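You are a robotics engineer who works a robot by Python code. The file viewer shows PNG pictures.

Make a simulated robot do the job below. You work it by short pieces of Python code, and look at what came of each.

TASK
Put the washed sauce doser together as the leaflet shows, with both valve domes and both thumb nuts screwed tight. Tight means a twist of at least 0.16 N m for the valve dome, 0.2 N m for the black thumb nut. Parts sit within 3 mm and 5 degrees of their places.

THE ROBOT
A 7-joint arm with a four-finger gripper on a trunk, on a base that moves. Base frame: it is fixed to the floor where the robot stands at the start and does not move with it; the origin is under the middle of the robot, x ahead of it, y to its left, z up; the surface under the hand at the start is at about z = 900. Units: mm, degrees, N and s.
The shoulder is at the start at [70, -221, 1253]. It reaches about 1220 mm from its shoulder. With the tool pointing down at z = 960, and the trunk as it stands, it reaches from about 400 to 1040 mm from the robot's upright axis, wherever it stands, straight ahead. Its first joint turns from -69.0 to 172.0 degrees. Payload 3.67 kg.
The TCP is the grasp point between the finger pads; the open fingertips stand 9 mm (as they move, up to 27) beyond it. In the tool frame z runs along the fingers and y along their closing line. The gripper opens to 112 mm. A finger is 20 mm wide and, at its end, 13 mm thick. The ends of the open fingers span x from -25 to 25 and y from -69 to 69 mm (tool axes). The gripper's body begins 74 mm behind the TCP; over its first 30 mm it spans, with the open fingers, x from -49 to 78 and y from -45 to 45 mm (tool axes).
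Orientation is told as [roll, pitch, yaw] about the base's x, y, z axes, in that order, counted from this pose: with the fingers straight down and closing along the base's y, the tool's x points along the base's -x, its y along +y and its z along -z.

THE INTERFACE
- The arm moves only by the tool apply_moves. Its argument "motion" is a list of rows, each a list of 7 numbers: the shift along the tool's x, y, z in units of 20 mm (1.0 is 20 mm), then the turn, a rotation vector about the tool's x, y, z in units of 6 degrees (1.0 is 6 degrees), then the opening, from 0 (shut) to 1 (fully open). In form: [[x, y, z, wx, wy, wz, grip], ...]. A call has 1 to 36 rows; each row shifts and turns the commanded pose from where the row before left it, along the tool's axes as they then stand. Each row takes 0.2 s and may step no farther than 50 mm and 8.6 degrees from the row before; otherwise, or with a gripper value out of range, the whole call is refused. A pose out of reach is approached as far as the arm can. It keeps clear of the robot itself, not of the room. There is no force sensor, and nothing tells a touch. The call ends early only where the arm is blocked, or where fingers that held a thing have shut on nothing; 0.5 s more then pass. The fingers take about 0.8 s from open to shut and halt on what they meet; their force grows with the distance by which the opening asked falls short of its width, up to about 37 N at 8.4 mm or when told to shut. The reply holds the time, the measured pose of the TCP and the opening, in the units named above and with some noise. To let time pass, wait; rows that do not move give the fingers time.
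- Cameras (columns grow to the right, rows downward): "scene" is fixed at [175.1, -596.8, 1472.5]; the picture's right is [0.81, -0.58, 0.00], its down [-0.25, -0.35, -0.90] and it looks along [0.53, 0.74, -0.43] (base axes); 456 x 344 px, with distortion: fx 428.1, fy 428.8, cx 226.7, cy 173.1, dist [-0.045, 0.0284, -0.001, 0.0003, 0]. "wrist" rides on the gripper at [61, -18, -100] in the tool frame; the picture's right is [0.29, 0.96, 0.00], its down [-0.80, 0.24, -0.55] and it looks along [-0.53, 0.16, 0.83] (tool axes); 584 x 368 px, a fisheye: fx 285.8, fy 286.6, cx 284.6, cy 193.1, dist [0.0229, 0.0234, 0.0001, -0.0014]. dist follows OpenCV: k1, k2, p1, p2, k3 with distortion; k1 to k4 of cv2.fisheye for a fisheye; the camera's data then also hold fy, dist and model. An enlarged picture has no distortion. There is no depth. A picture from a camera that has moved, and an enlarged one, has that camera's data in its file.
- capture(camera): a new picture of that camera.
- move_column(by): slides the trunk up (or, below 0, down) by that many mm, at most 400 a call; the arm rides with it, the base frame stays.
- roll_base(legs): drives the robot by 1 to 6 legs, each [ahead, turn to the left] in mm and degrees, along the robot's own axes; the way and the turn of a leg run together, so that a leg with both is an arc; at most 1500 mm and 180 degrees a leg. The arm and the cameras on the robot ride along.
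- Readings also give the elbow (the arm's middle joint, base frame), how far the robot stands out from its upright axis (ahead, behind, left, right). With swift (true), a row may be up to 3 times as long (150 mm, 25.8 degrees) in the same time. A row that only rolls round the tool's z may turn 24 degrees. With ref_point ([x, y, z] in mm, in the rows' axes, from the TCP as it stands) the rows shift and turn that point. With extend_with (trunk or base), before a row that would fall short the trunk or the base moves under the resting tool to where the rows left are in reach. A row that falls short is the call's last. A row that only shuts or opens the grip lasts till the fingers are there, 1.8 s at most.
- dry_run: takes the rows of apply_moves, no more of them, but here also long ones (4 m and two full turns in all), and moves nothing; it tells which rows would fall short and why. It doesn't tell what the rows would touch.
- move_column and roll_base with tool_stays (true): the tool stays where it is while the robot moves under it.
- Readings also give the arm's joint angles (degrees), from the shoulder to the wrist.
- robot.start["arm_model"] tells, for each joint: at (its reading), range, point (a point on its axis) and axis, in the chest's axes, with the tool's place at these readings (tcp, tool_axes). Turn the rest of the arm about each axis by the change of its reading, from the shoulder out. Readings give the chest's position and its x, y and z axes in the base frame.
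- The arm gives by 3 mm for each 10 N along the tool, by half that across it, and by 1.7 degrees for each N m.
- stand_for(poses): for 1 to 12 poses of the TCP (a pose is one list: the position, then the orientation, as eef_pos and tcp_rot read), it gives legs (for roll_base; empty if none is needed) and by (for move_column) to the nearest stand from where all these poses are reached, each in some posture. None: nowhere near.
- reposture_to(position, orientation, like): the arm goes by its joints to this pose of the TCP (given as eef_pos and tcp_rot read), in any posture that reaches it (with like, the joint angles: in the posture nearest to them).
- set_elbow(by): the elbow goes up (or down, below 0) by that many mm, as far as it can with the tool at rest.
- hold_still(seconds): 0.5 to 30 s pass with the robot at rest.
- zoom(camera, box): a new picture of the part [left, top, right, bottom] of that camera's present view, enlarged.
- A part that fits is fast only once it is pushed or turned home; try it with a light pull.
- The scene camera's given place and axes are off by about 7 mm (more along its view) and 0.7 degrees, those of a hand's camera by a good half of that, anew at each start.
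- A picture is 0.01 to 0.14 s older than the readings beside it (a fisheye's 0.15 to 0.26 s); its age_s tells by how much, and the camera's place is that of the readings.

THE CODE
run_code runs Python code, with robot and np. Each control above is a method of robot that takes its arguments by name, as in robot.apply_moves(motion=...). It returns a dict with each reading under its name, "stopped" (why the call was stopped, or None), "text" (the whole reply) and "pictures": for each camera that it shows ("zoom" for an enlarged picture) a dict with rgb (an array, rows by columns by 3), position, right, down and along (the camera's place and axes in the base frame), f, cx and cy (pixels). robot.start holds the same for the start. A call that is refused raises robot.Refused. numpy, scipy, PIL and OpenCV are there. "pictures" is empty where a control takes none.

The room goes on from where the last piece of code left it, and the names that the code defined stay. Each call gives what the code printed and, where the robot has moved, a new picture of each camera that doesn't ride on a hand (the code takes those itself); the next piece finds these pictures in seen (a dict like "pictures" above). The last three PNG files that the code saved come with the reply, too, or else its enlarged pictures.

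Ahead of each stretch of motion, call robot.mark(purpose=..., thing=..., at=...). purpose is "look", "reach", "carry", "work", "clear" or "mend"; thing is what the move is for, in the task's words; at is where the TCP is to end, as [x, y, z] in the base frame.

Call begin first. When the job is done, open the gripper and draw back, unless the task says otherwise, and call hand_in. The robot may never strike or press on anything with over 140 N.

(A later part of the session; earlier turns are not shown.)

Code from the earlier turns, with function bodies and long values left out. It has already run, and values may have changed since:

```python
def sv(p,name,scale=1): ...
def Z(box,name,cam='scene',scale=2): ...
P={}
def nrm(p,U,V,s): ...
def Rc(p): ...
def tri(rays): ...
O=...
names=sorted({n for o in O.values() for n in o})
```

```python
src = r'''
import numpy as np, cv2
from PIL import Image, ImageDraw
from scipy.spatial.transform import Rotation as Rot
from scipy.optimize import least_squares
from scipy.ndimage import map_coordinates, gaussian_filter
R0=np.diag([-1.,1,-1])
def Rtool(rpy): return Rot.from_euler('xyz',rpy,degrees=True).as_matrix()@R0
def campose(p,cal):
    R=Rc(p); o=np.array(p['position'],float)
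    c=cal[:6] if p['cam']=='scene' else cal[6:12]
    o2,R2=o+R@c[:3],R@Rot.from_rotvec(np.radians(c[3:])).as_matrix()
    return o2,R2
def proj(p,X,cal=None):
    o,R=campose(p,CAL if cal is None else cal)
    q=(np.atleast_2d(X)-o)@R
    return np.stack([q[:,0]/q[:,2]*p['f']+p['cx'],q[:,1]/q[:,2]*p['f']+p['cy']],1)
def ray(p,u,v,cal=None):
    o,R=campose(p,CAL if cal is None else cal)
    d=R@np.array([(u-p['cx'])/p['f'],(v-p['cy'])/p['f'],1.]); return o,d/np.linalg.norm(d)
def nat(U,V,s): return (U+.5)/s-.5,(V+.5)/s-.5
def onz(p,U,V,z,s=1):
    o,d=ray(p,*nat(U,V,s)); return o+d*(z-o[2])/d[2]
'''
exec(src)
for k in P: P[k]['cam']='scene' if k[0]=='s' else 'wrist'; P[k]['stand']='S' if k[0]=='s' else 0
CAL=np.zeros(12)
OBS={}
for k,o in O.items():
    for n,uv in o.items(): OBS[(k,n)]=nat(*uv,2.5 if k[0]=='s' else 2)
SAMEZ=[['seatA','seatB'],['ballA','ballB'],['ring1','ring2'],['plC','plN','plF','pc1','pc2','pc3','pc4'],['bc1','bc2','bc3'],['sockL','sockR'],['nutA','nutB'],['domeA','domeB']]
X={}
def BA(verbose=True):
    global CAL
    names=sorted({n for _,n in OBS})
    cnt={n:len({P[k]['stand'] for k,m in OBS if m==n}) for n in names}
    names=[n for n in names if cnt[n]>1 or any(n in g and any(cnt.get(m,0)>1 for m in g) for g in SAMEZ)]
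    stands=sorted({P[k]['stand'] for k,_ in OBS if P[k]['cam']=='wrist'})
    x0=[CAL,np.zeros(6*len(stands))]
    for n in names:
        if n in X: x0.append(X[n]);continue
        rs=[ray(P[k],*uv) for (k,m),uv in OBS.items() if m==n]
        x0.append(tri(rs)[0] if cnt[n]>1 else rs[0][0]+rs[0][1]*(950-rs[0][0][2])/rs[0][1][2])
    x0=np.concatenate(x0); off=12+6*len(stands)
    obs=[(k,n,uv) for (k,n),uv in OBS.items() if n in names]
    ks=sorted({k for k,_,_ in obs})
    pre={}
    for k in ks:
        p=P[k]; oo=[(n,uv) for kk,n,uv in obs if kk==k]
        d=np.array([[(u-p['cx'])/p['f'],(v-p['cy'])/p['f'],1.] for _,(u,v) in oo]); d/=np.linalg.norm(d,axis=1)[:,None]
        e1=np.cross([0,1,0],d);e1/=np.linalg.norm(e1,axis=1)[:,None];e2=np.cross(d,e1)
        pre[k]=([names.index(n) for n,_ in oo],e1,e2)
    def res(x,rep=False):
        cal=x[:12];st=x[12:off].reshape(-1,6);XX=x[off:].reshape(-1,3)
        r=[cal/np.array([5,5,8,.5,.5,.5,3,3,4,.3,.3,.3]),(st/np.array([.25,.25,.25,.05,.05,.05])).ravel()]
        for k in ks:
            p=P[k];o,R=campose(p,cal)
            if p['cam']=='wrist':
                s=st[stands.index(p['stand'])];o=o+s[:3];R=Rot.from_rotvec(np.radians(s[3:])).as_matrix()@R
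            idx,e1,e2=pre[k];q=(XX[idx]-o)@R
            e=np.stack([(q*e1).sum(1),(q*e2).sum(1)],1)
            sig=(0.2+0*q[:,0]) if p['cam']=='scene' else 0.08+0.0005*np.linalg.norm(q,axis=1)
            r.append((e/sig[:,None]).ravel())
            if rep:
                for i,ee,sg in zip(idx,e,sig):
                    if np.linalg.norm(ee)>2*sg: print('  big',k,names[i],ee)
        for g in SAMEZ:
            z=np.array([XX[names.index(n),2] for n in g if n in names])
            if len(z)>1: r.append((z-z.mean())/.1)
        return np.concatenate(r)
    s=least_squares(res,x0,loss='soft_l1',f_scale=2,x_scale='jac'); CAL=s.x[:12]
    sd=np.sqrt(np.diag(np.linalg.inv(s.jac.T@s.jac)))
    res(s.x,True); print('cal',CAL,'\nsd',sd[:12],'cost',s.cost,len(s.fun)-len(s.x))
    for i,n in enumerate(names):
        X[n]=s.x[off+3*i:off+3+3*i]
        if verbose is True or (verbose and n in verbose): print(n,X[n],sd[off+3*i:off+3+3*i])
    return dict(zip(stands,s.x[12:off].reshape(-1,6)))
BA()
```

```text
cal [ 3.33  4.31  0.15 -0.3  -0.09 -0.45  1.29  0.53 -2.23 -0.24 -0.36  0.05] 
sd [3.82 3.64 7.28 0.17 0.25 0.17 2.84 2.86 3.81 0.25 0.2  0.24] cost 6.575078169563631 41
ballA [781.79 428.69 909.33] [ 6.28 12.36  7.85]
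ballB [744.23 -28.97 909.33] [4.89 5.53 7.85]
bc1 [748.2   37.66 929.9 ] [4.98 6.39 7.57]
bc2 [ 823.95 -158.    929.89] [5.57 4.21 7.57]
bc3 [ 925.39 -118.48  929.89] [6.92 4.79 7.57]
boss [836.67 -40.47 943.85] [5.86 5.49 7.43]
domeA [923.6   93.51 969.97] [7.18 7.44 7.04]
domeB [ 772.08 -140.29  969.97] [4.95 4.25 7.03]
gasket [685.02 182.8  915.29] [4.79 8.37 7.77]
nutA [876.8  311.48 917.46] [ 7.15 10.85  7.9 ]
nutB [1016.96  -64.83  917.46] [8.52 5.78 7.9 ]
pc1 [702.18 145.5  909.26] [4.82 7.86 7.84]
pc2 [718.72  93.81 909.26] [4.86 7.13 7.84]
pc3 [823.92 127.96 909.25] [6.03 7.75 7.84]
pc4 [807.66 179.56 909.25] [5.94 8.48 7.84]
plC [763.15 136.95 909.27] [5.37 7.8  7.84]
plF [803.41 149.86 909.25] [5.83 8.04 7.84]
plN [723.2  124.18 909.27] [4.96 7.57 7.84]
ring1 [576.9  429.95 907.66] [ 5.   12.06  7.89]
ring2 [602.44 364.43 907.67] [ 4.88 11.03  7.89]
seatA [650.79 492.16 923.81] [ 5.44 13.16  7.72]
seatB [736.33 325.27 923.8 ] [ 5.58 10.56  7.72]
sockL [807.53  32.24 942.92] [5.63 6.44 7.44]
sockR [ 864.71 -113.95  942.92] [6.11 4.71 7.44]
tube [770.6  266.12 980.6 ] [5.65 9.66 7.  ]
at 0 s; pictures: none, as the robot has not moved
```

```python
def wid(k,Xp,px,s=2.5):
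    o,R=campose(P[k],CAL);q=(Xp-o)@R
    return px/s*q[2]/P[k]['f']*np.cos(np.arctan2(q[0],q[2]))
def zat(k,xy,U,V,s=2.5):
    p=P[k] if isinstance(k,str) else k
    o,d=ray(p,*nat(U,V,s));t=((np.array(xy[:2])-o[:2])@d[:2])/(d[:2]@d[:2]);return (o+t*d)[2]
print('seat',wid('s2',X['seatB'],141),wid('s2',X['seatB'],73),wid('s1',X['seatA'],155),'bottom z',zat('s2',X['seatB'],266,537))
print('ring',wid('s1',X['ring1'],130))
print('ball',wid('s2',X['ballA'],93),wid('s5',X['ballB'],129))
print('tube',wid('s2',X['tube'],279),wid('s2',X['tube'],218),zat('s2',X['tube'],592,616))
print('nut',wid('s2',X['nutA'],133),wid('s2',X['nutA'],43),zat('s2',X['nutA'],902,356),zat('s2',X['nutA'],902,380))
print('gasket',wid('s3',X['gasket'],318),wid('s3',X['gasket'],221),'stand',wid('s3',X['gasket'],260),wid('s3',X['gasket'],181),zat('s3',X['gasket'],260,427),zat('s3',X['gasket'],264,413),zat('s3',X['gasket'],266,483))
print('plate holes',wid('s3',X['plC'],82),wid('s3',X['plN'],56),'bottom',zat('s3',X['pc2'],713,642),np.linalg.norm(X['plN']-X['plF']),np.linalg.norm(X['pc1']-X['pc2']),np.linalg.norm(X['pc3']-X['pc2']))
print('sock',wid('s5',X['sockL'],221),wid('s5',X['sockL'],172),'boss',wid('s5',X['boss'],265),wid('s5',X['boss'],235))
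print('dome',wid('s4',X['domeA'],246),wid('s4',X['domeA']-[0,0,60],272),wid('s4',X['domeA'],86),'shoulder z',zat('s4',X['domeA'],374,356),'collar top',zat('s4',X['domeA'],358,512),'bot',zat('s4',X['domeA'],352,595))
for n,uv,tp in [('rodN',(692,560),(541,414)),('rodF',(907,308),(767,190))]:
    b=onz(P['s5'],*uv,929.9,2.5); print(n,b,zat('s4',b,*tp),wid('s5',b,50)); X[n]=np.r_[b[:2],zat('s4',b,*tp)]
print('thread start',zat('s4',X['rodN'],531,503))
b=onz(P['s4'],790,672,900.3,2.5);print('piston',b,zat('s4',b,859,99),zat('s4',b,802,565),wid('s4',b,238),wid('s4',b,68));X['piston']=np.r_[b[:2],zat('s4',b,859,99)]
d=X['sockL']-X['sockR'];print(np.degrees(np.arctan2(d[1],d[0]))-90,np.linalg.norm(d)); d=X['plF']-X['plN'];print(np.degrees(np.arctan2(d[1],d[0])))
P['g0']=Z([315,20,455,170],'a.png',scale=2.5);P['g1']=Z([320,85,380,140],'b.png',scale=2.5);P['g2']=Z([385,105,445,165],'c.png',scale=2.5)
for k in ['g0','g1','g2']: P[k]['cam']='scene';P[k]['stand']='S'
```

```text
seat 26.4719085605786 13.705314361150622 26.367843593499316 bottom z 900.6560138533596
ring 20.646139540560895
ball 18.976522867496634 18.935103875185092
tube 50.323870490255054 39.321160454751265 899.4309608677299
nut 26.387689416783424 8.531358232493886 905.3461719020848 900.0112580043603
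gasket 56.37552208517515 39.179215034036815 stand 46.09319415769037 32.08795439439215 910.1259224750924 912.997576105443 898.504118032453
plate holes 14.666740921677098 9.744769240848557 bottom 899.8435749343689 84.21940386082483 54.26537682858981 110.6099400878966
sock 34.55985490670578 26.897262642323046 boss 39.380475598326704 34.92230854945953
dome 40.84684825411482 46.246145929615025 14.27979247908079 shoulder z 947.5090086324363 collar top 917.1761314007299 bot 900.8002964496878
rodN [797.37 -56.12 929.9 ] 1040.469341388911 7.259160096797087
rodF [876.4  -25.17 929.9 ] 1040.2006086290558 7.693707985213659
thread start 1026.4988787590971
piston [967.01  32.42 900.3 ] 1008.0402028461358 921.0918511250153 39.301941561340335 11.22912616038295
21.362594911605242 156.97338150804197
17.755049276437504
at 0 s; pictures: a.png, b.png, c.png
```

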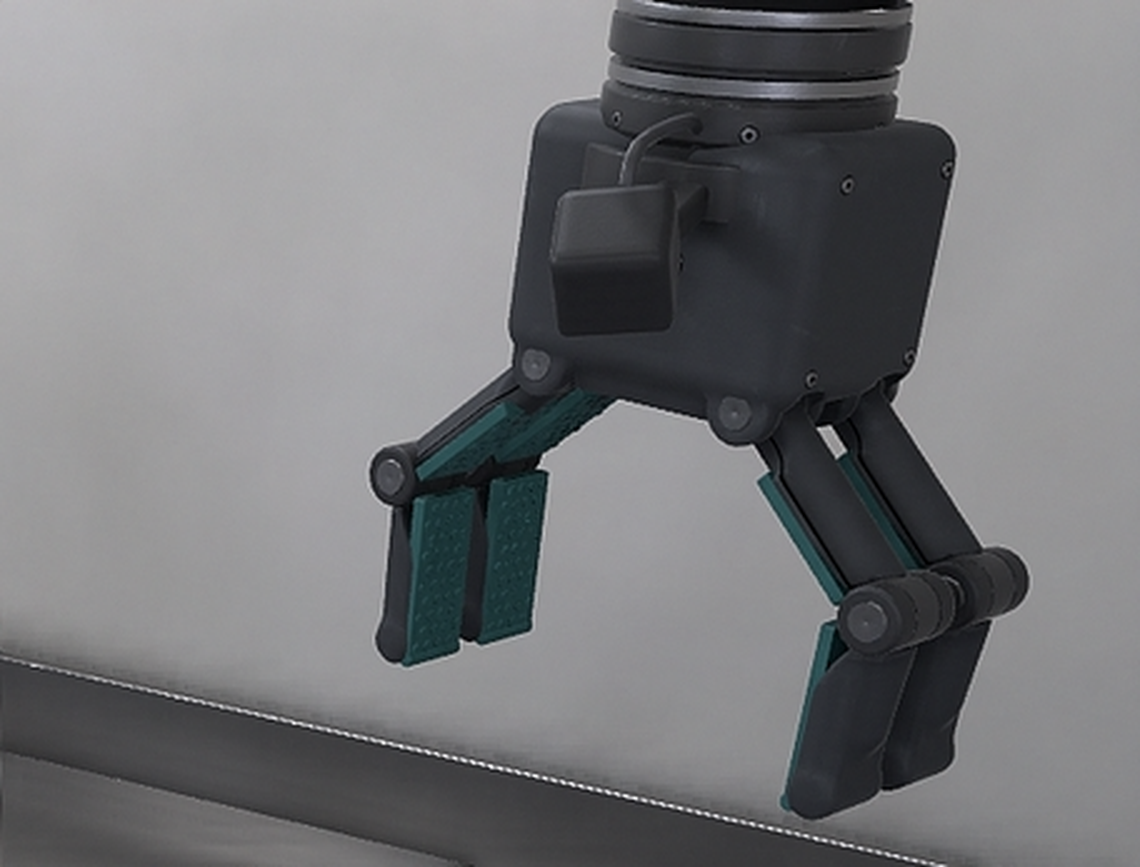

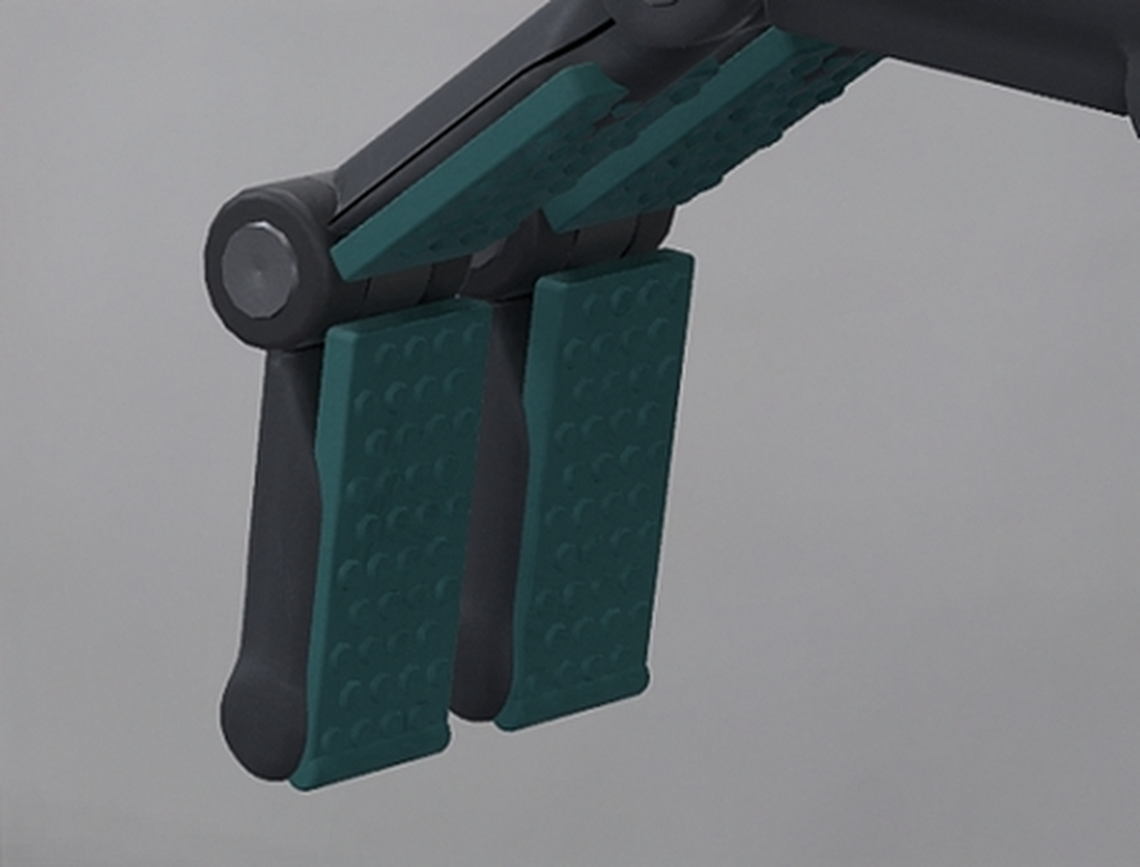

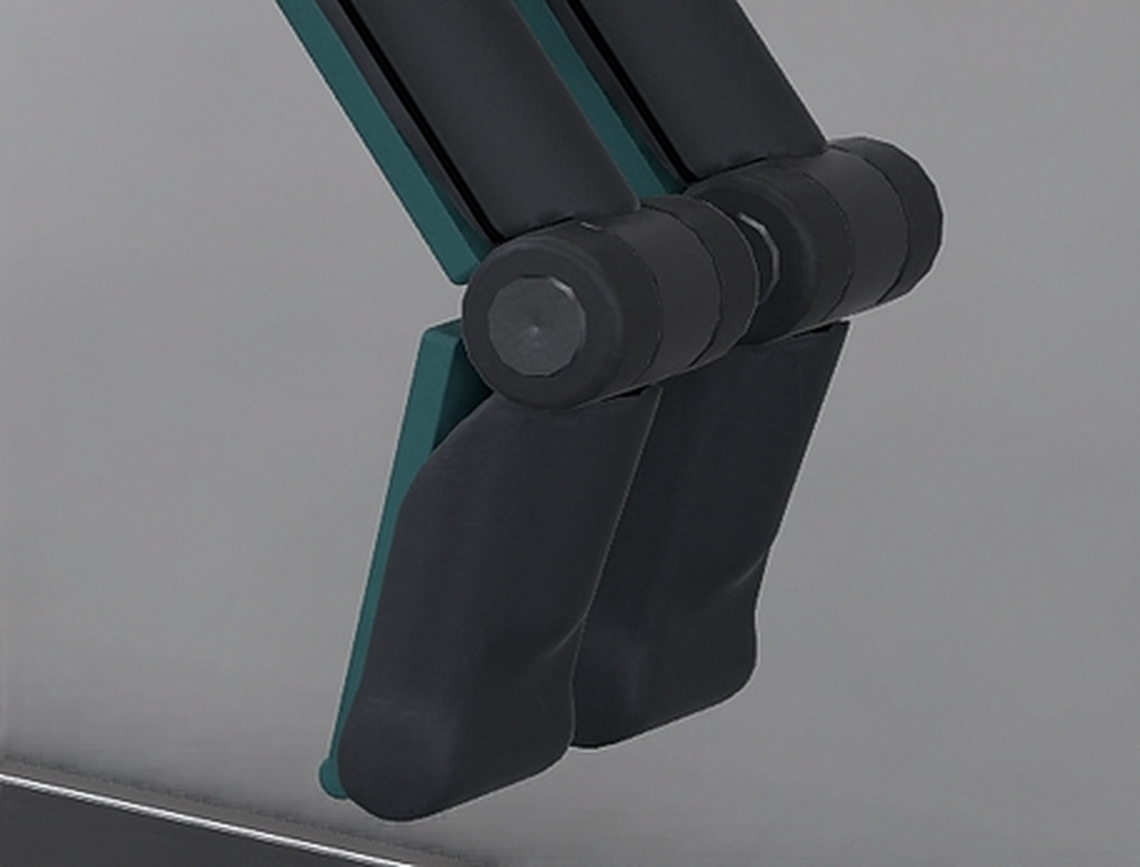

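```python
def onx(p,U,V,x,s):
    o,d=ray(p,*nat(U,V,s)); return o+d*(x-o[0])/d[0]
T0=np.array(robot.start['eef_pos'])
for n,k,uv,dx in [('pivL','g0',(535,366),27.5),('pivR','g0',(735,413),27.5),('knL','g1',(256,269),27.5),('knR','g2',(537,327),27.5),('tipL1','g1',(312,786),25),('tipL2','g1',(447,748),5),('tipL3','g1',(516,727),-5),('tipL4','g1',(647,690),-25),('padtop','g1',(352,336),25),('tipR','g2',(328,795),25)]:
    print(n,(onx(P[k],*uv,T0[0]-dx,2.5)-T0)@R0)
poses={n:[*X[n][:2],935,0,0,21] for n in ['seatA','seatB','ballA','ballB','domeA','domeB','gasket','tube','piston','plC','nutA','nutB']}
for n,q in poses.items(): print(n,robot.stand_for(poses=[q])['text'])
print(robot.stand_for(poses=list(poses.values()))['text'])
print(robot.stand_for(poses=[[837,-40,1180,0,0,21],[967,32,1180,0,0,21],[1017,-65,1100,0,0,21],[877,-25,1100,0,0,21]])['text'])
```

```text
pivL [ 27.5   26.79 -74.81]
pivR [ 27.5  -29.02 -75.4 ]
knL [ 27.5   67.84 -37.66]
knR [ 27.5  -70.04 -37.85]
tipL1 [25.   55.79 11.25]
tipL2 [ 5.   56.25 11.62]
tipL3 [-5.   56.14 11.44]
tipL4 [-25.    56.31  11.62]
padtop [ 25.    57.53 -33.24]
tipR [ 25.   -57.74  11.72]
seatA legs: [[0.0, 45.0], [106.1, 0.0], [0.0, -30.0]]
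by: 0.0
seatB legs: [[0.0, 45.0], [106.1, 0.0], [0.0, -45.0]]
by: 0.0
ballA legs: [[0.0, 45.0], [212.1, 0.0], [0.0, -45.0]]
by: 0.0
ballB legs: []
by: 0.0
domeA legs: [[150.0, 0.0]]
by: 0.0
domeB legs: []
by: 0.0
gasket legs: []
by: 0.0
tube legs: [[75.0, 0.0]]
by: 0.0
piston legs: [[150.0, 0.0]]
by: 0.0
plC legs: []
by: 0.0
nutA legs: [[0.0, 26.6], [167.7, 0.0], [0.0, -26.6]]
by: 0.0
nutB legs: [[0.0, 26.6], [167.7, 0.0], [0.0, -26.6]]
by: 0.0
legs: [[0.0, 45.0], [212.1, 0.0], [0.0, -45.0]]
by: 0.0
legs: [[0.0, 26.6], [167.7, 0.0], [0.0, -26.6]]
by: 0.0
at 0 s; pictures: scene
```

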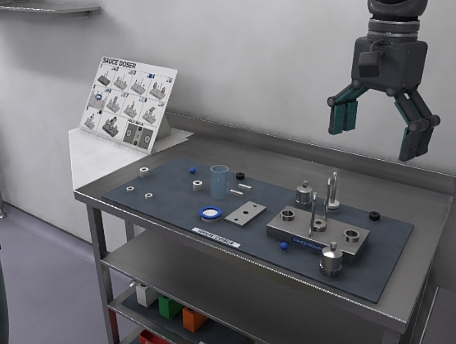

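```python
p=Z([0,0,300,220],'a.png','wrist',1.5);p['cam']='wrist';P['room']=p
Z([356,200,456,344],'b.png',scale=2)
print('table edge',onz(P['w1'],0,105,905,2),onz(P['w1'],1168,10,905,2),onz(P['w2'],1168,45,905,2))
AM=robot.start['arm_model']
def fk(q,full=False):
    T=np.eye(4);pts=[]
    for i in range(7):
        a=np.array(AM['axis'][i]);a=a/np.linalg.norm(a);pt=np.array(AM['point'][i])
        pts.append(T[:3,:3]@pt+T[:3,3])
        R=Rot.from_rotvec(a*np.radians(q[i]-AM['at'][i])).as_matrix()
        M=np.eye(4);M[:3,:3]=R;M[:3,3]=pt-R@pt;T=T@M
    r=(T[:3,:3]@np.array(AM['tcp'])+T[:3,3],T[:3,:3]@np.array(AM['tool_axes']).T)
    return r+(pts,) if full else r
def ik(pos,rpy,base,zc=1253,q0=None):
    Rb=Rot.from_euler('z',base[2],degrees=True).as_matrix()
    pc=Rb.T@(np.array(pos)-[base[0],base[1],zc]);Rt=Rb.T@Rtool(rpy)
    q0=np.array(AM['at']) if q0 is None else q0; rg=np.array(AM['range'])
    def r(q):
        p,R=fk(q);return np.r_[p-pc,np.degrees(Rot.from_matrix(R@Rt.T).as_rotvec())*5,(q-q0)*np.array([1,1,1,1,1,1,.1])*0.01]
    s=least_squares(r,q0,bounds=(rg[:,0],rg[:,1]));return s.x,np.linalg.norm(s.fun[:6])
for b in [(126,28,25),(160,40,28)]:
    print(b)
    for n,q in poses.items(): print(n,*ik(q[:3],q[3:],b))
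    for q in [[837,-40,1180],[797,-56,1060],[865,-114,1000]]: print(q,*ik(q,[0,0,21],b))
```

```text
table edge [ 736.6  -206.42  905.  ] [651.76  13.02 905.  ] [538.77 299.29 905.  ]
(126, 28, 25)
seatA [130.31 -23.    26.58  93.28 -11.8  -34.12  47.84] 0.000861973826995834
seatB [133.29 -13.31  15.96 106.31  -6.33 -25.75  30.2 ] 0.0008357340012636143
ballA [127.05 -17.44  16.27  89.02  -4.85 -36.22  31.42] 0.0006072367120358848
ballB [140.21   8.24  -7.96 130.68  -7.5   -8.94   0.03] 0.0017512770825421546
domeA [130.3    6.3   -0.69 101.52  -7.33 -28.79   5.17] 0.0006823194986351707
domeB [142.2   17.06 -18.58 128.87  -7.76 -10.33 -13.35] 0.0016863696656388677
gasket [138.71  -7.86  11.35 125.17  -7.33 -13.06  24.82] 0.0015241703075307587
tube [133.31  -8.77  11.98 108.58  -6.75 -24.32  24.7 ] 0.000900767946797217
piston [129.43  11.08  -4.06  97.82  -7.44 -31.07  -0.78] 0.0006024776873243287
plC [136.58  -1.72   5.02 120.01  -7.61 -16.74  16.12] 0.00130901781699689
nutA [126.23  -7.8    9.69  90.91  -5.63 -35.13  20.59] 0.0005742407439823158
nutB [128.65  18.08  -8.59  92.53  -7.64 -34.27  -9.18] 0.0005543773600671343
[837, -40, 1180] [161.68   9.69 -10.4  117.41  -8.45 -43.06  -2.78] 0.0005056408012209221
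[797, -56, 1060] [153.68  10.52 -11.74 125.73  -8.96 -26.62  -3.18] 0.0010721273412185805
[865, -114, 1000] [145.21  16.41 -15.89 117.28  -9.04 -25.16 -10.18] 0.0010100203585078067
(160, 40, 28)
seatA [133.42 -23.    25.42  99.59  -7.92 -30.02  47.42] 0.0007587794101979466
seatB [135.4  -11.82  15.26 112.79  -6.82 -21.59  32.4 ] 0.0010521727759195145
ballA [129.73 -15.41  16.13  96.34  -5.45 -31.87  33.61] 0.0005997617757541651
ballB [141.82  10.16 -11.83 136.53  -6.8   -4.22  -1.76] 0.002025824996710894
domeA [133.28   8.54  -3.53 108.67  -7.88 -24.31   5.54] 0.000899267696487324
domeB [144.65  19.43 -23.94 134.28  -7.08  -6.07 -16.43] 0.0019373159462006309
gasket [140.14  -7.01   9.96 131.15  -7.05  -8.56  26.08] 0.001783718523176097
tube [135.45  -7.22  10.77 115.17  -7.18 -20.02  26.46] 0.0011308117217064307
piston [132.8   13.52  -7.4  105.08  -8.06 -26.61  -0.75] 0.0007886202811755767
plC [138.41  -0.35   2.82 126.33  -7.53 -12.22  16.7 ] 0.0015639366695459195
nutA [129.12  -5.58   8.63  98.59  -6.27 -30.54  22.16] 0.000621672286202268
nutB [132.64  20.74 -12.68  99.82  -8.34 -29.9   -9.58] 0.0006539646141430468
[837, -40, 1180] [166.25  10.03 -15.16 123.49  -8.87 -40.9   -3.46] 0.0006980866014939398
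[797, -56, 1060] [157.16  11.36 -16.68 131.72  -9.02 -23.41  -4.49] 0.0012764082682428267
[865, -114, 1000] [148.69  17.91 -21.2  123.27  -8.93 -21.5  -11.99] 0.0012331206944726039
at 0 s; pictures: a.png, b.png
```

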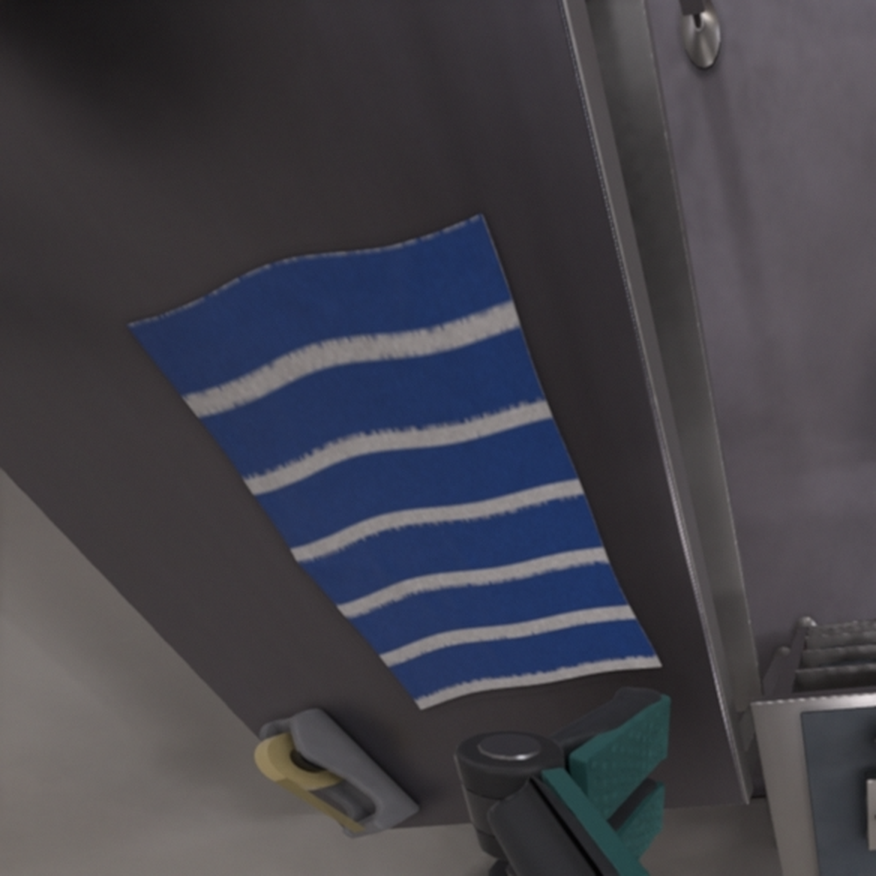

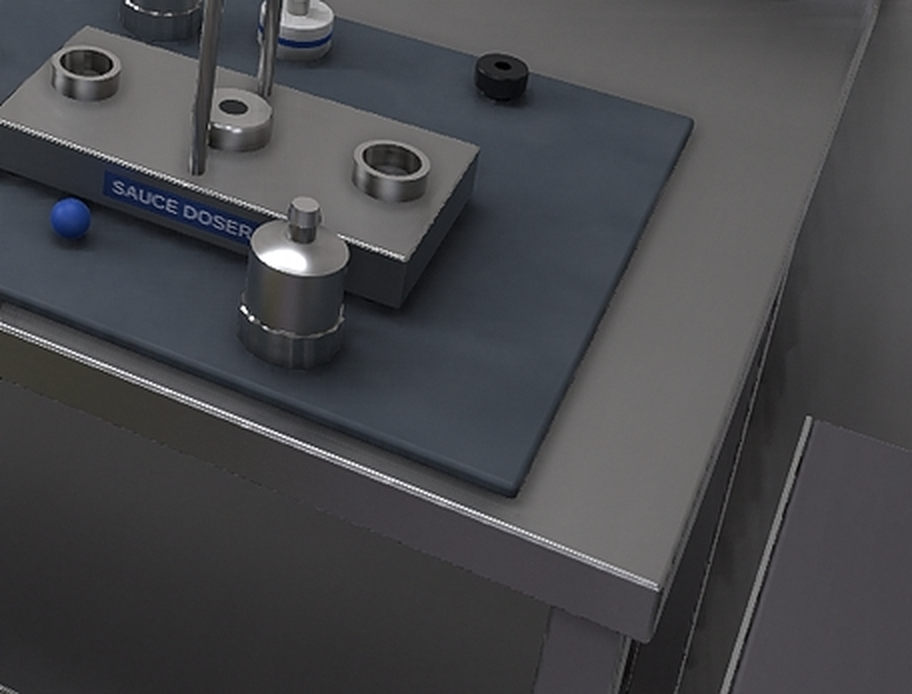

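```python
a=onz(P['room'],565,0,900,1.5);b=onz(P['room'],748,800,900,1.5);print(a,b)
d=(b-a)[:2];d/=np.linalg.norm(d);dist=abs(d[0]*a[1]-d[1]*a[0]);print('counter dist from origin',dist)
for n,q in poses.items(): print(n,*ik(q[:3],q[3:],(120,34,33)))
if dist>500:
    robot.mark(purpose='reach',thing='valve seat',at=[837,200,1254])
    r=robot.roll_base(legs=[[130,33]]);print(r['text'])
```

```text
[ 405.26 -496.43  900.  ] [ 912.42 -296.95  900.  ]
counter dist from origin 610.3173492734273
seatA [131.62 -18.6   19.36  98.8   -5.39 -30.38  43.12] 0.0006486335007451494
seatB [133.94  -6.57  10.02 111.09  -6.97 -22.71  30.09] 0.0009838512774615507
ballA [128.01  -9.93  11.58  94.63  -5.68 -32.92  31.66] 0.0005744523592819764
ballB [142.54  14.79 -17.1  133.5   -7.17  -6.7   -3.33] 0.0018862312990754898
domeA [132.95  13.67  -7.62 105.38  -8.05 -26.42   4.01] 0.0007982479685174494
domeB [146.03  23.43 -28.83 130.86  -7.23  -8.78 -17.34] 0.0018047936467010847
gasket [139.2   -1.8    4.05 129.23  -7.27 -10.04  23.4 ] 0.0016895121076816563
tube [134.31  -1.98   5.69 113.12  -7.34 -21.39  24.23] 0.001051568868413486
piston [132.64  18.6  -11.18 101.41  -8.22 -28.91  -2.05] 0.0006906823831849994
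plC [137.94   4.77  -2.45 123.87  -7.77 -14.02  14.53] 0.0014618366038345483
nutA [127.9   -0.15   4.47  96.07  -6.44 -32.08  20.32] 0.000578266531985981
nutB [132.71  25.74 -16.09  95.66  -8.49 -32.44 -10.57] 0.0005814139267610896
time: 2.5
eef_pos: [836.8, 200.4, 1254.9]
tcp_rot: [0.1, 0.0, 33.1]
grip_width: 111.8
joint angles: [160.3, 5.0, 0.6, 106.4, -6.0, -54.0, 2.4]
elbow: [501.4, -33.3, 1728.4]
trunk travel left (down, up): [-701.0, 139.0]
robot x, y, heading: [125.7, 34.0, 33.1]
stands out: [744.0, 280.0, 300.0, 331.0]
chest position: [122.3, 36.4, 1253.1]
chest axes: [[0.8373, 0.5467, 0.0003], [-0.5467, 0.8373, 0.0006], [0.0001, -0.0006, 1.0]]
at 3 s; pictures: scene
```

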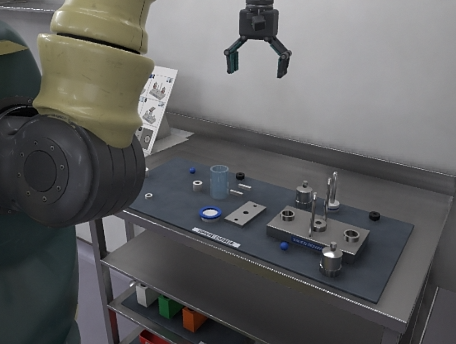

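```python
src2=r'''
STAND=[1]; LAST={}
def cap(name=None,s=2):
    r=robot.capture(camera='wrist');p=r['pictures']['wrist'];p['cam']='wrist';p['stand']=STAND[0];LAST['w']=p
    if name: sv(p,name,s)
    return p
SC=dict(robot.start['pictures']['scene']);SC['cam']='scene'
def rawpx(cam,Xs):
    if cam=='wrist':
        if 'w' not in LAST or LAST['w']['stand']!=STAND[0]: cap()
        p=LAST['w']
    else: p=SC
    o,R=campose(p,CAL);q=(np.atleast_2d(Xs)-o)@R
    if cam=='wrist':
        r=np.hypot(q[:,0],q[:,1])+1e-9;th=np.arctan2(r,q[:,2]);k=p['dist'];td=th*(1+k[0]*th**2+k[1]*th**4+k[2]*th**6+k[3]*th**8)
        return np.stack([p['f']*td*q[:,0]/r+p['cx'],p['fy']*td*q[:,1]/r+p['cy']],1)
    x=q[:,:2]/q[:,2:];r2=(x**2).sum(1,keepdims=True);x=x*(1-0.045*r2+0.0284*r2**2)
    return x*[428.1,428.8]+[226.7,173.1]
def look(cam,c,rad,name=None,s=None):
    c=np.array(c,float);g=np.array([[1,0,0],[-1,0,0],[0,1,0],[0,-1,0],[0,0,1],[0,0,-1],[.7,.7,0],[-.7,.7,0],[.7,-.7,0],[-.7,-.7,0]])*rad
    px=rawpx(cam,c+g);m=rawpx(cam,c)[0];h=max(np.abs(px-m).max(),14)
    W,H=(584,368) if cam=='wrist' else (456,344)
    box=[int(max(0,m[0]-h)),int(max(0,m[1]-h)),int(min(W,m[0]+h+1)),int(min(H,m[1]+h+1))]
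    p=robot.zoom(camera=cam,box=box)['pictures']['zoom'];p['cam']=cam;p['stand']=STAND[0] if cam=='wrist' else 'S'
    if name: sv(p,name,s or (2.5 if cam=='scene' else 1.5))
    return p
def circ(c,r,t): return np.array(c)+r*np.stack([np.cos(t),np.sin(t),0*t],1)
def fitc(p,c,rs,search=5,tol=0.9,fixr=False,arcs=None):
    """concentric horizontal circles at height c[2]; returns centre, radii, rms, inlier share"""
    c=np.array(c,float);rs=list(rs)
    sc=np.linalg.norm(np.diff(proj(p,circ(c,1,np.linspace(0,2*np.pi,9))),axis=0),axis=1).mean()/0.765
    im=gaussian_filter(np.sqrt(p['rgb'].astype(float)+4),(1.2,1.2,0))
    gy,gx=np.gradient(im,axis=(0,1));t0=np.linspace(0,2*np.pi,120,endpoint=False)
    ts=[t0 if (arcs is None or arcs[i] is None) else np.radians(np.concatenate([np.arange(a,b,2.) for a,b in arcs[i]])) for i in range(len(rs))]
    def gr(c,r,t):
        a=proj(p,circ(c,r,t));tg=proj(p,circ(c,r,t+.01))-a;n=np.stack([tg[:,1],-tg[:,0]],1);n/=np.linalg.norm(n,axis=1)[:,None]
        v=[map_coordinates(gx[...,k],[a[:,1],a[:,0]],order=1)*n[:,0]+map_coordinates(gy[...,k],[a[:,1],a[:,0]],order=1)*n[:,1] for k in range(3)]
        return np.linalg.norm(v,axis=0)
    if search>0:
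        st=max(search/12,0.2);g=np.arange(-search,search+1e-6,st);best=(-1,0,0)
        for dx in g:
            for dy in g:
                s=sum(np.sqrt(gr(c+[dx,dy,0],r,t[::3])).sum() for r,t in zip(rs,ts))
                if s>best[0]: best=(s,dx,dy)
        c=c+[best[1],best[2],0]
    for it,w in enumerate([tol,tol*.6]):
        pts=[];ds=np.linspace(-w,w,25)
        for r,t in zip(rs,ts):
            G=np.array([gr(c,r+d,t) for d in ds]);i=G.argmax(0);m=G.max(0);ok=(i>0)&(i<24)&(m>0.25*np.percentile(m,75))
            pts.append((c[:2]+(r+ds[i])[:,None]*np.stack([np.cos(t),np.sin(t)],1))[ok])
        r0=np.array(rs)
        f=lambda x:np.concatenate([np.linalg.norm(q-x[:2],axis=1)-x[2+j] for j,q in enumerate(pts)]+[(x[2:]-r0)*(1e3 if fixr else .01)])
        s=least_squares(f,np.r_[c[:2],rs],loss='cauchy',f_scale=0.08);c[:2]=s.x[:2];rs=list(s.x[2:])
    inl=np.abs(s.fun)<.2
    img=Image.fromarray(p['rgb']);d=ImageDraw.Draw(img)
    for r,t in zip(rs,ts):
        for u,v in proj(p,circ(c,r,t[::2])): d.ellipse([u-1,v-1,u+1,v+1],fill=(255,0,0))
    return dict(c=c,r=np.array(rs),rms=s.fun[inl].std(),inl=inl.sum()/sum(map(len,ts)),img=img)
def sheet(imgs,name,n=4,w=300):
    im=Image.new('RGB',(w*min(n,len(imgs)),w*((len(imgs)+n-1)//n)))
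    for i,a in enumerate(imgs):
        a=a.copy();k=w/max(a.size);a=a.resize((int(a.width*k),int(a.height*k)),Image.LANCZOS);im.paste(a,(w*(i%n),w*(i//n)))
    im.save(name)
RAD=dict(seatA=[13.2,6.85],seatB=[13.2,6.85],ring1=[10.3,5.8],ring2=[10.3,5.8],tube=[25.1,19.7],gasket=[28.2],plC=[7.3],plN=[4.9],plF=[4.9],sockL=[17.3,13.5],sockR=[17.3,13.5],boss=[7.0],domeA=[5.6],domeB=[5.6],nutA=[4.2],nutB=[4.2],rodN=[3.0],rodF=[3.0],piston=[3.9])
PEND={}
def meas(cam,ns,name='a.png',search=5):
    imgs=[]
    for n in ns:
        try: p=look(cam,X[n],RAD[n][0]+search+4)
        except Exception as e: print(n,'no view',e);continue
        f=fitc(p,X[n],RAD[n],search);k=f"{cam[0]}{STAND[0]}_{n}";P[k]=p
        PEND[(k,n)]=tuple(proj(p,f['c'])[0]);ImageDraw.Draw(f['img']).text((5,5),n,fill=(255,255,0),font_size=30);imgs.append(f['img'])
        print(n,f['c'],'d',(f['c']-X[n])[:2],'r',f['r'],'rms %.2f inl %.2f'%(f['rms'],f['inl']))
    sheet(imgs,name,n=5 if len(imgs)>8 else 4)
def accept(skip=()):
    for (k,n),uv in PEND.items():
        if n in skip or k in skip: continue
        for kk,nn in list(OBS):
            if nn==n and P[kk]['stand']==P[k]['stand']: del OBS[(kk,nn)]
        OBS[(k,n)]=uv
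    PEND.clear()
'''
exec(src2)
cap('c.png')
import time;t=time.time()
meas('wrist',['seatA','seatB','ring1','ring2','tube','gasket','plC','plN','plF','sockL','sockR','boss','domeA','domeB','nutA','nutB','rodN','rodF','piston'],'a.png',6)
print(time.time()-t)
```

```text
seatA [647.85 491.79 923.81] d [-2.94 -0.37] r [13.13  6.91] rms 0.05 inl 0.86
seatB [733.8  324.18 923.8 ] d [-2.53 -1.09] r [13.16  6.91] rms 0.04 inl 1.01
ring1 [573.6  429.22 907.66] d [-3.3  -0.74] r [10.15  5.89] rms 0.04 inl 1.01
ring2 [599.3  363.46 907.67] d [-3.15 -0.97] r [10.15  5.9 ] rms 0.04 inl 1.01
tube [768.97 265.83 980.6 ] d [-1.63 -0.29] r [25.18 19.98] rms 0.05 inl 0.89
gasket [683.19 181.93 915.29] d [-1.82 -0.88] r [28.24] rms 0.05 inl 0.62
plC [760.5  134.55 909.27] d [-2.65 -2.4 ] r [7.24] rms 0.04 inl 1.01
plN no view -7 is not a number from 0 to 368
plF [800.9  147.66 909.25] d [-2.51 -2.2 ] r [4.81] rms 0.03 inl 1.01
sockL no view -13 is not a number from 0 to 368
sockR no view -50 is not a number from 0 to 368
boss no view -38 is not a number from 0 to 368
domeA [922.18  91.83 969.97] d [-1.43 -1.68] r [5.55] rms 0.03 inl 0.69
domeB no view -123 is not a number from 0 to 368
nutA [875.86 311.65 917.46] d [-0.93  0.17] r [4.26] rms 0.05 inl 1.01
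nutB [1017.04  -66.4   917.46] d [ 0.09 -1.57] r [4.31] rms 0.04 inl 0.97
rodN no view -92 is not a number from 0 to 368
rodF no view -20 is not a number from 0 to 368
piston [ 965.49   30.61 1008.04] d [-1.52 -1.81] r [4.06] rms 0.06 inl 0.97
16.131131410598755
at 3 s; pictures: c.png, a.png
```

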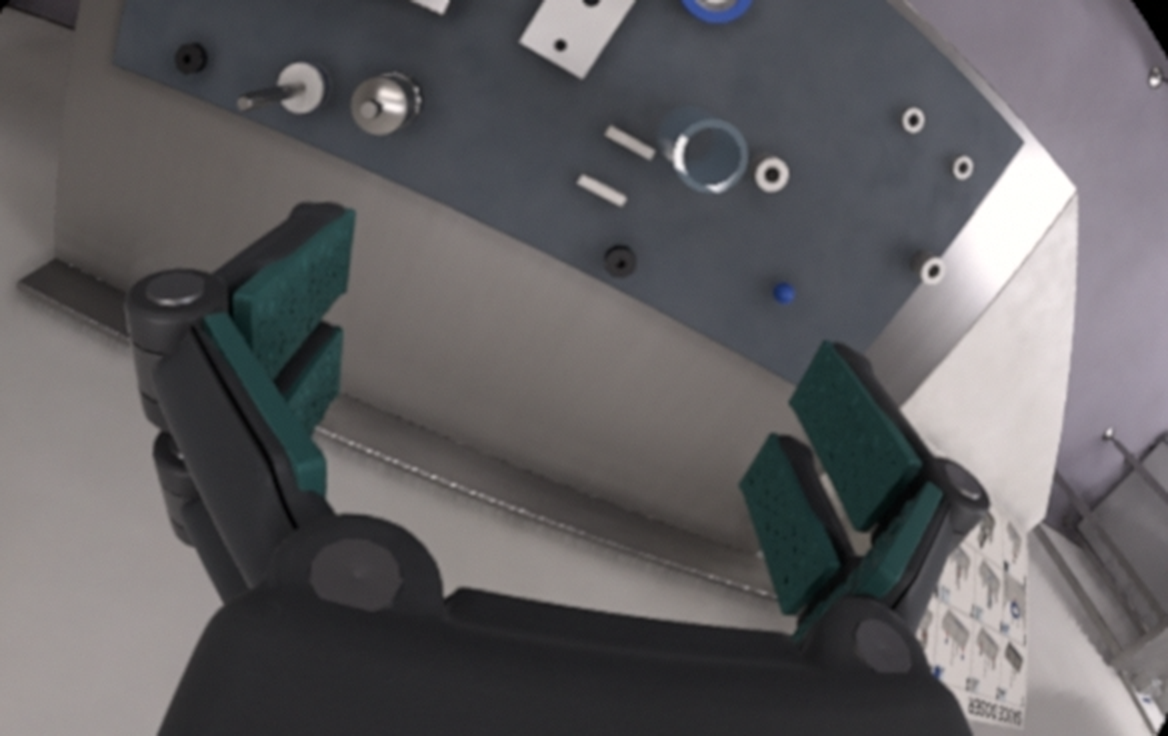

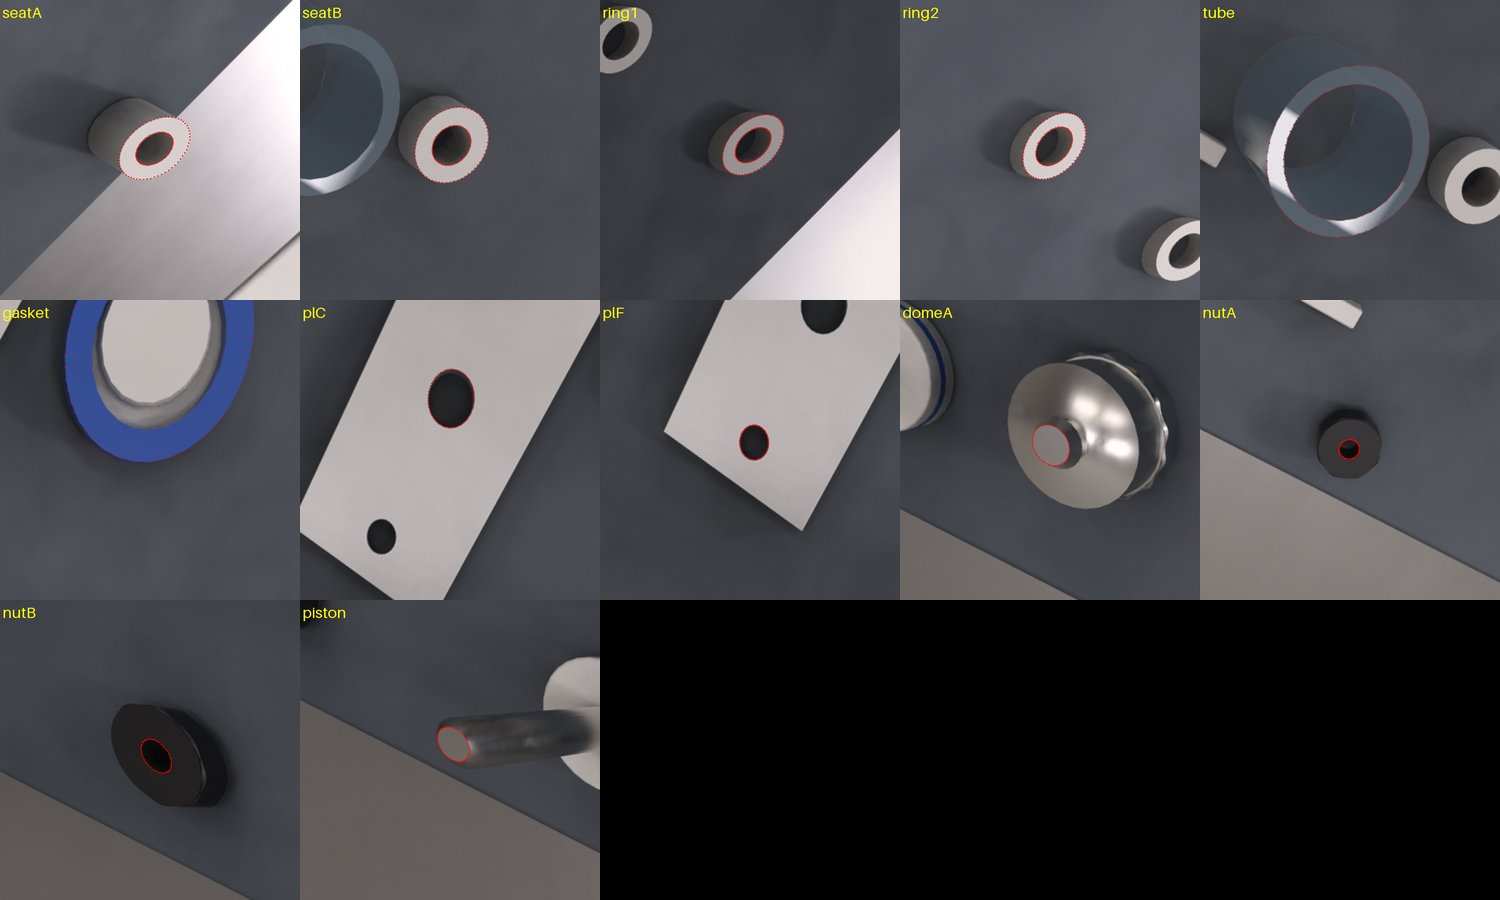

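```python
accept()
RAD['tube']=[25.15,19.95];RAD['piston']=[4.05]
for (k,n),uv in list(OBS.items()):
    if k in O and n in RAD:
        c=onz(P[k],*uv,X[n][2]);f=fitc(P[k],c,RAD[n],0);print(k,n,(f['c']-c)[:2],f['r'],'%.2f'%f['inl'])
        if f['inl']>.55: OBS[(k,n)]=tuple(proj(P[k],f['c'])[0])
SAMEZ.append(['rodN','rodF'])
print(BA())
for i in range(3):
    r=robot.capture(camera='wrist');p=r['pictures']['wrist'];print(r['text'],p['position'],p['along']*100)
```

```text
s1 seatA [-0.21 -0.1 ] [13.09  6.81] 0.77
s1 ring1 [-0.22 -0.  ] [10.14  5.79] 0.88
s1 ring2 [-0.26 -0.15] [10.09  5.78] 0.80
s2 seatB [-0.17 -0.12] [13.05  6.72] 0.70
s2 tube [0.07 0.22] [25.06 19.86] 0.70
s2 nutA [-0.01 -0.06] [4.] 0.66
s3 gasket [0.25 0.31] [28.09] 0.78
s3 plC [-0.07 -0.06] [7.11] 0.73
s3 plN [-0.41 -0.32] [4.67] 0.77
s3 plF [ 0.02 -0.09] [4.65] 0.87
s4 domeA [0.13 0.26] [5.44] 0.76
s4 rodF [0.08 0.12] [2.99] 0.72
s4 rodN [0.29 0.14] [2.89] 0.81
s4 piston [0.37 0.2 ] [3.87] 0.68
s5 sockL [0.13 0.21] [17.06 13.36] 0.81
s5 boss [-0.07  0.07] [6.93] 0.95
s5 domeB [-0.02 -0.08] [5.48] 0.96
s6 sockR [0.1  0.19] [17.05 13.4 ] 0.80
s6 nutB [0.34 0.  ] [4.12] 0.73
w1 domeB [ 0.06 -0.08] [5.6] 0.93
w1 sockR [0.37 0.17] [17.12 13.28] 0.72
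w1 boss [0.02 0.05] [6.79] 0.97
w2 plN [-0.08 -0.16] [4.23] 0.82
w2 plC [ 0.22 -0.  ] [6.69] 0.78
w2 plF [-0.25  0.1 ] [4.06] 0.69
w2 gasket [0.85 0.18] [28.25] 0.78
w2 seatB [0.13 0.12] [13.28  6.41] 0.65
w2 tube [0.83 0.02] [25.08 19.82] 0.67
w2 nutA [0.9  0.48] [3.48] 0.56
w3 ring2 [0.23 0.1 ] [10.25  5.52] 0.86
w3 ring1 [-0.06  0.03] [10.2  5.6] 0.86
w3 seatA [0.24 0.09] [13.23  6.56] 0.76
cal [ 6.    3.77  2.1  -0.18 -0.24 -0.5   0.59 -0.78 -4.08 -0.41 -0.24  0.02] 
sd [3.12 3.25 3.13 0.09 0.17 0.11 2.62 2.5  3.63 0.14 0.12 0.16] cost 7.878743884305892 64
ballA [778.8  424.53 915.22] [3.07 2.92 4.19]
ballB [741.89 -31.04 915.22] [3.   2.43 4.19]
bc1 [745.73  35.12 935.62] [2.94 2.42 4.15]
bc2 [ 821.07 -158.93  935.6 ] [3.42 2.76 4.15]
bc3 [ 921.74 -119.37  935.61] [3.81 2.97 4.15]
boss [833.53 -42.18 949.48] [3.38 2.71 4.15]
domeA [920.33  91.79 975.22] [3.52 2.8  4.05]
domeB [ 769.64 -141.61  975.22] [3.15 2.6  4.05]
gasket [683.87 180.68 920.26] [2.65 2.2  4.13]
nutA [874.65 309.78 922.27] [3.33 2.83 4.19]
nutB [1014.7   -64.67  922.26] [4.03 3.15 4.18]
pc1 [700.   142.26 915.09] [2.71 2.25 4.16]
pc2 [716.47  90.93 915.09] [2.79 2.28 4.16]
pc3 [820.94 125.3  915.08] [3.19 2.57 4.16]
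pc4 [804.74 176.58 915.08] [3.11 2.54 4.16]
piston [ 962.93   31.42 1013.17] [3.69 2.93 3.99]
plC [760.57 133.98 915.09] [2.94 2.38 4.15]
plF [800.49 146.94 915.09] [3.09 2.49 4.15]
plN [720.61 120.92 915.09] [2.8  2.3  4.16]
ring1 [575.11 425.43 913.23] [2.34 2.29 4.16]
ring2 [600.68 360.25 913.22] [2.39 2.21 4.16]
seatA [648.5  487.58 929.36] [2.61 2.59 4.14]
seatB [733.8  321.57 929.35] [2.82 2.46 4.14]
sockL [804.98  30.36 948.36] [3.26 2.68 4.16]
sockR [ 861.82 -114.79  948.36] [3.57 2.83 4.16]
tube [768.64 263.75 985.27] [2.9  2.45 4.02]
{0: array([-0.03,  0.01,  0.11,  0.02, -0.  ,  0.01]), 1: array([ 0.02, -0.  , -0.1 , -0.02, -0.02, -0.01])}
taken [ 795.6  151.7 1355.3] [ 35.58  42.43 -83.27]
taken [ 795.6  151.7 1355.3] [ 35.58  42.43 -83.27]
taken [ 795.6  151.7 1355.3] [ 35.58  42.43 -83.27]
at 3 s; pictures: none, as the robot has not moved
```

```python
P['f1']=Z([100,90,190,220],'a.png','wrist',2);P['f2']=Z([360,160,480,315],'b.png','wrist',2)
P['f3']=look('scene',[836.8,200.4,1310],110,'c.png')
for k in['f1','f2']:P[k]['cam']='wrist';P[k]['stand']=1
T1=np.array([836.8,200.4,1254.9]);R1=Rtool([0.1,0,33.1])
for k,s in [('f1',-1),('f2',1)]:
    print(k,proj(P[k],T1+np.array([[x,s*56,z] for z in (9,-35) for x in (25,5,-5,-25)])@R1.T)*2)
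print((P['f1']['position']-T1)@R1,(P['w1']['position']-T0)@R0)
```

```text
f1 [[ 858.09  116.97]
 [ 838.17  479.18]
 [ 829.5   636.83]
 [ 814.23  914.54]
 [ 377.7   443.32]
 [ 411.49  923.24]
 [ 425.28 1119.22]
 [ 448.37 1447.17]]
f2 [[442.13  41.79]
 [302.05 261.2 ]
 [239.95 358.45]
 [128.86 532.46]
 [783.33 445.38]
 [555.63 701.46]
 [459.15 809.95]
 [292.94 996.87]]
[  61.11  -18.12 -100.43] [  61.3  -18.  -100.7]
at 3 s; pictures: a.png, b.png, c.png
```

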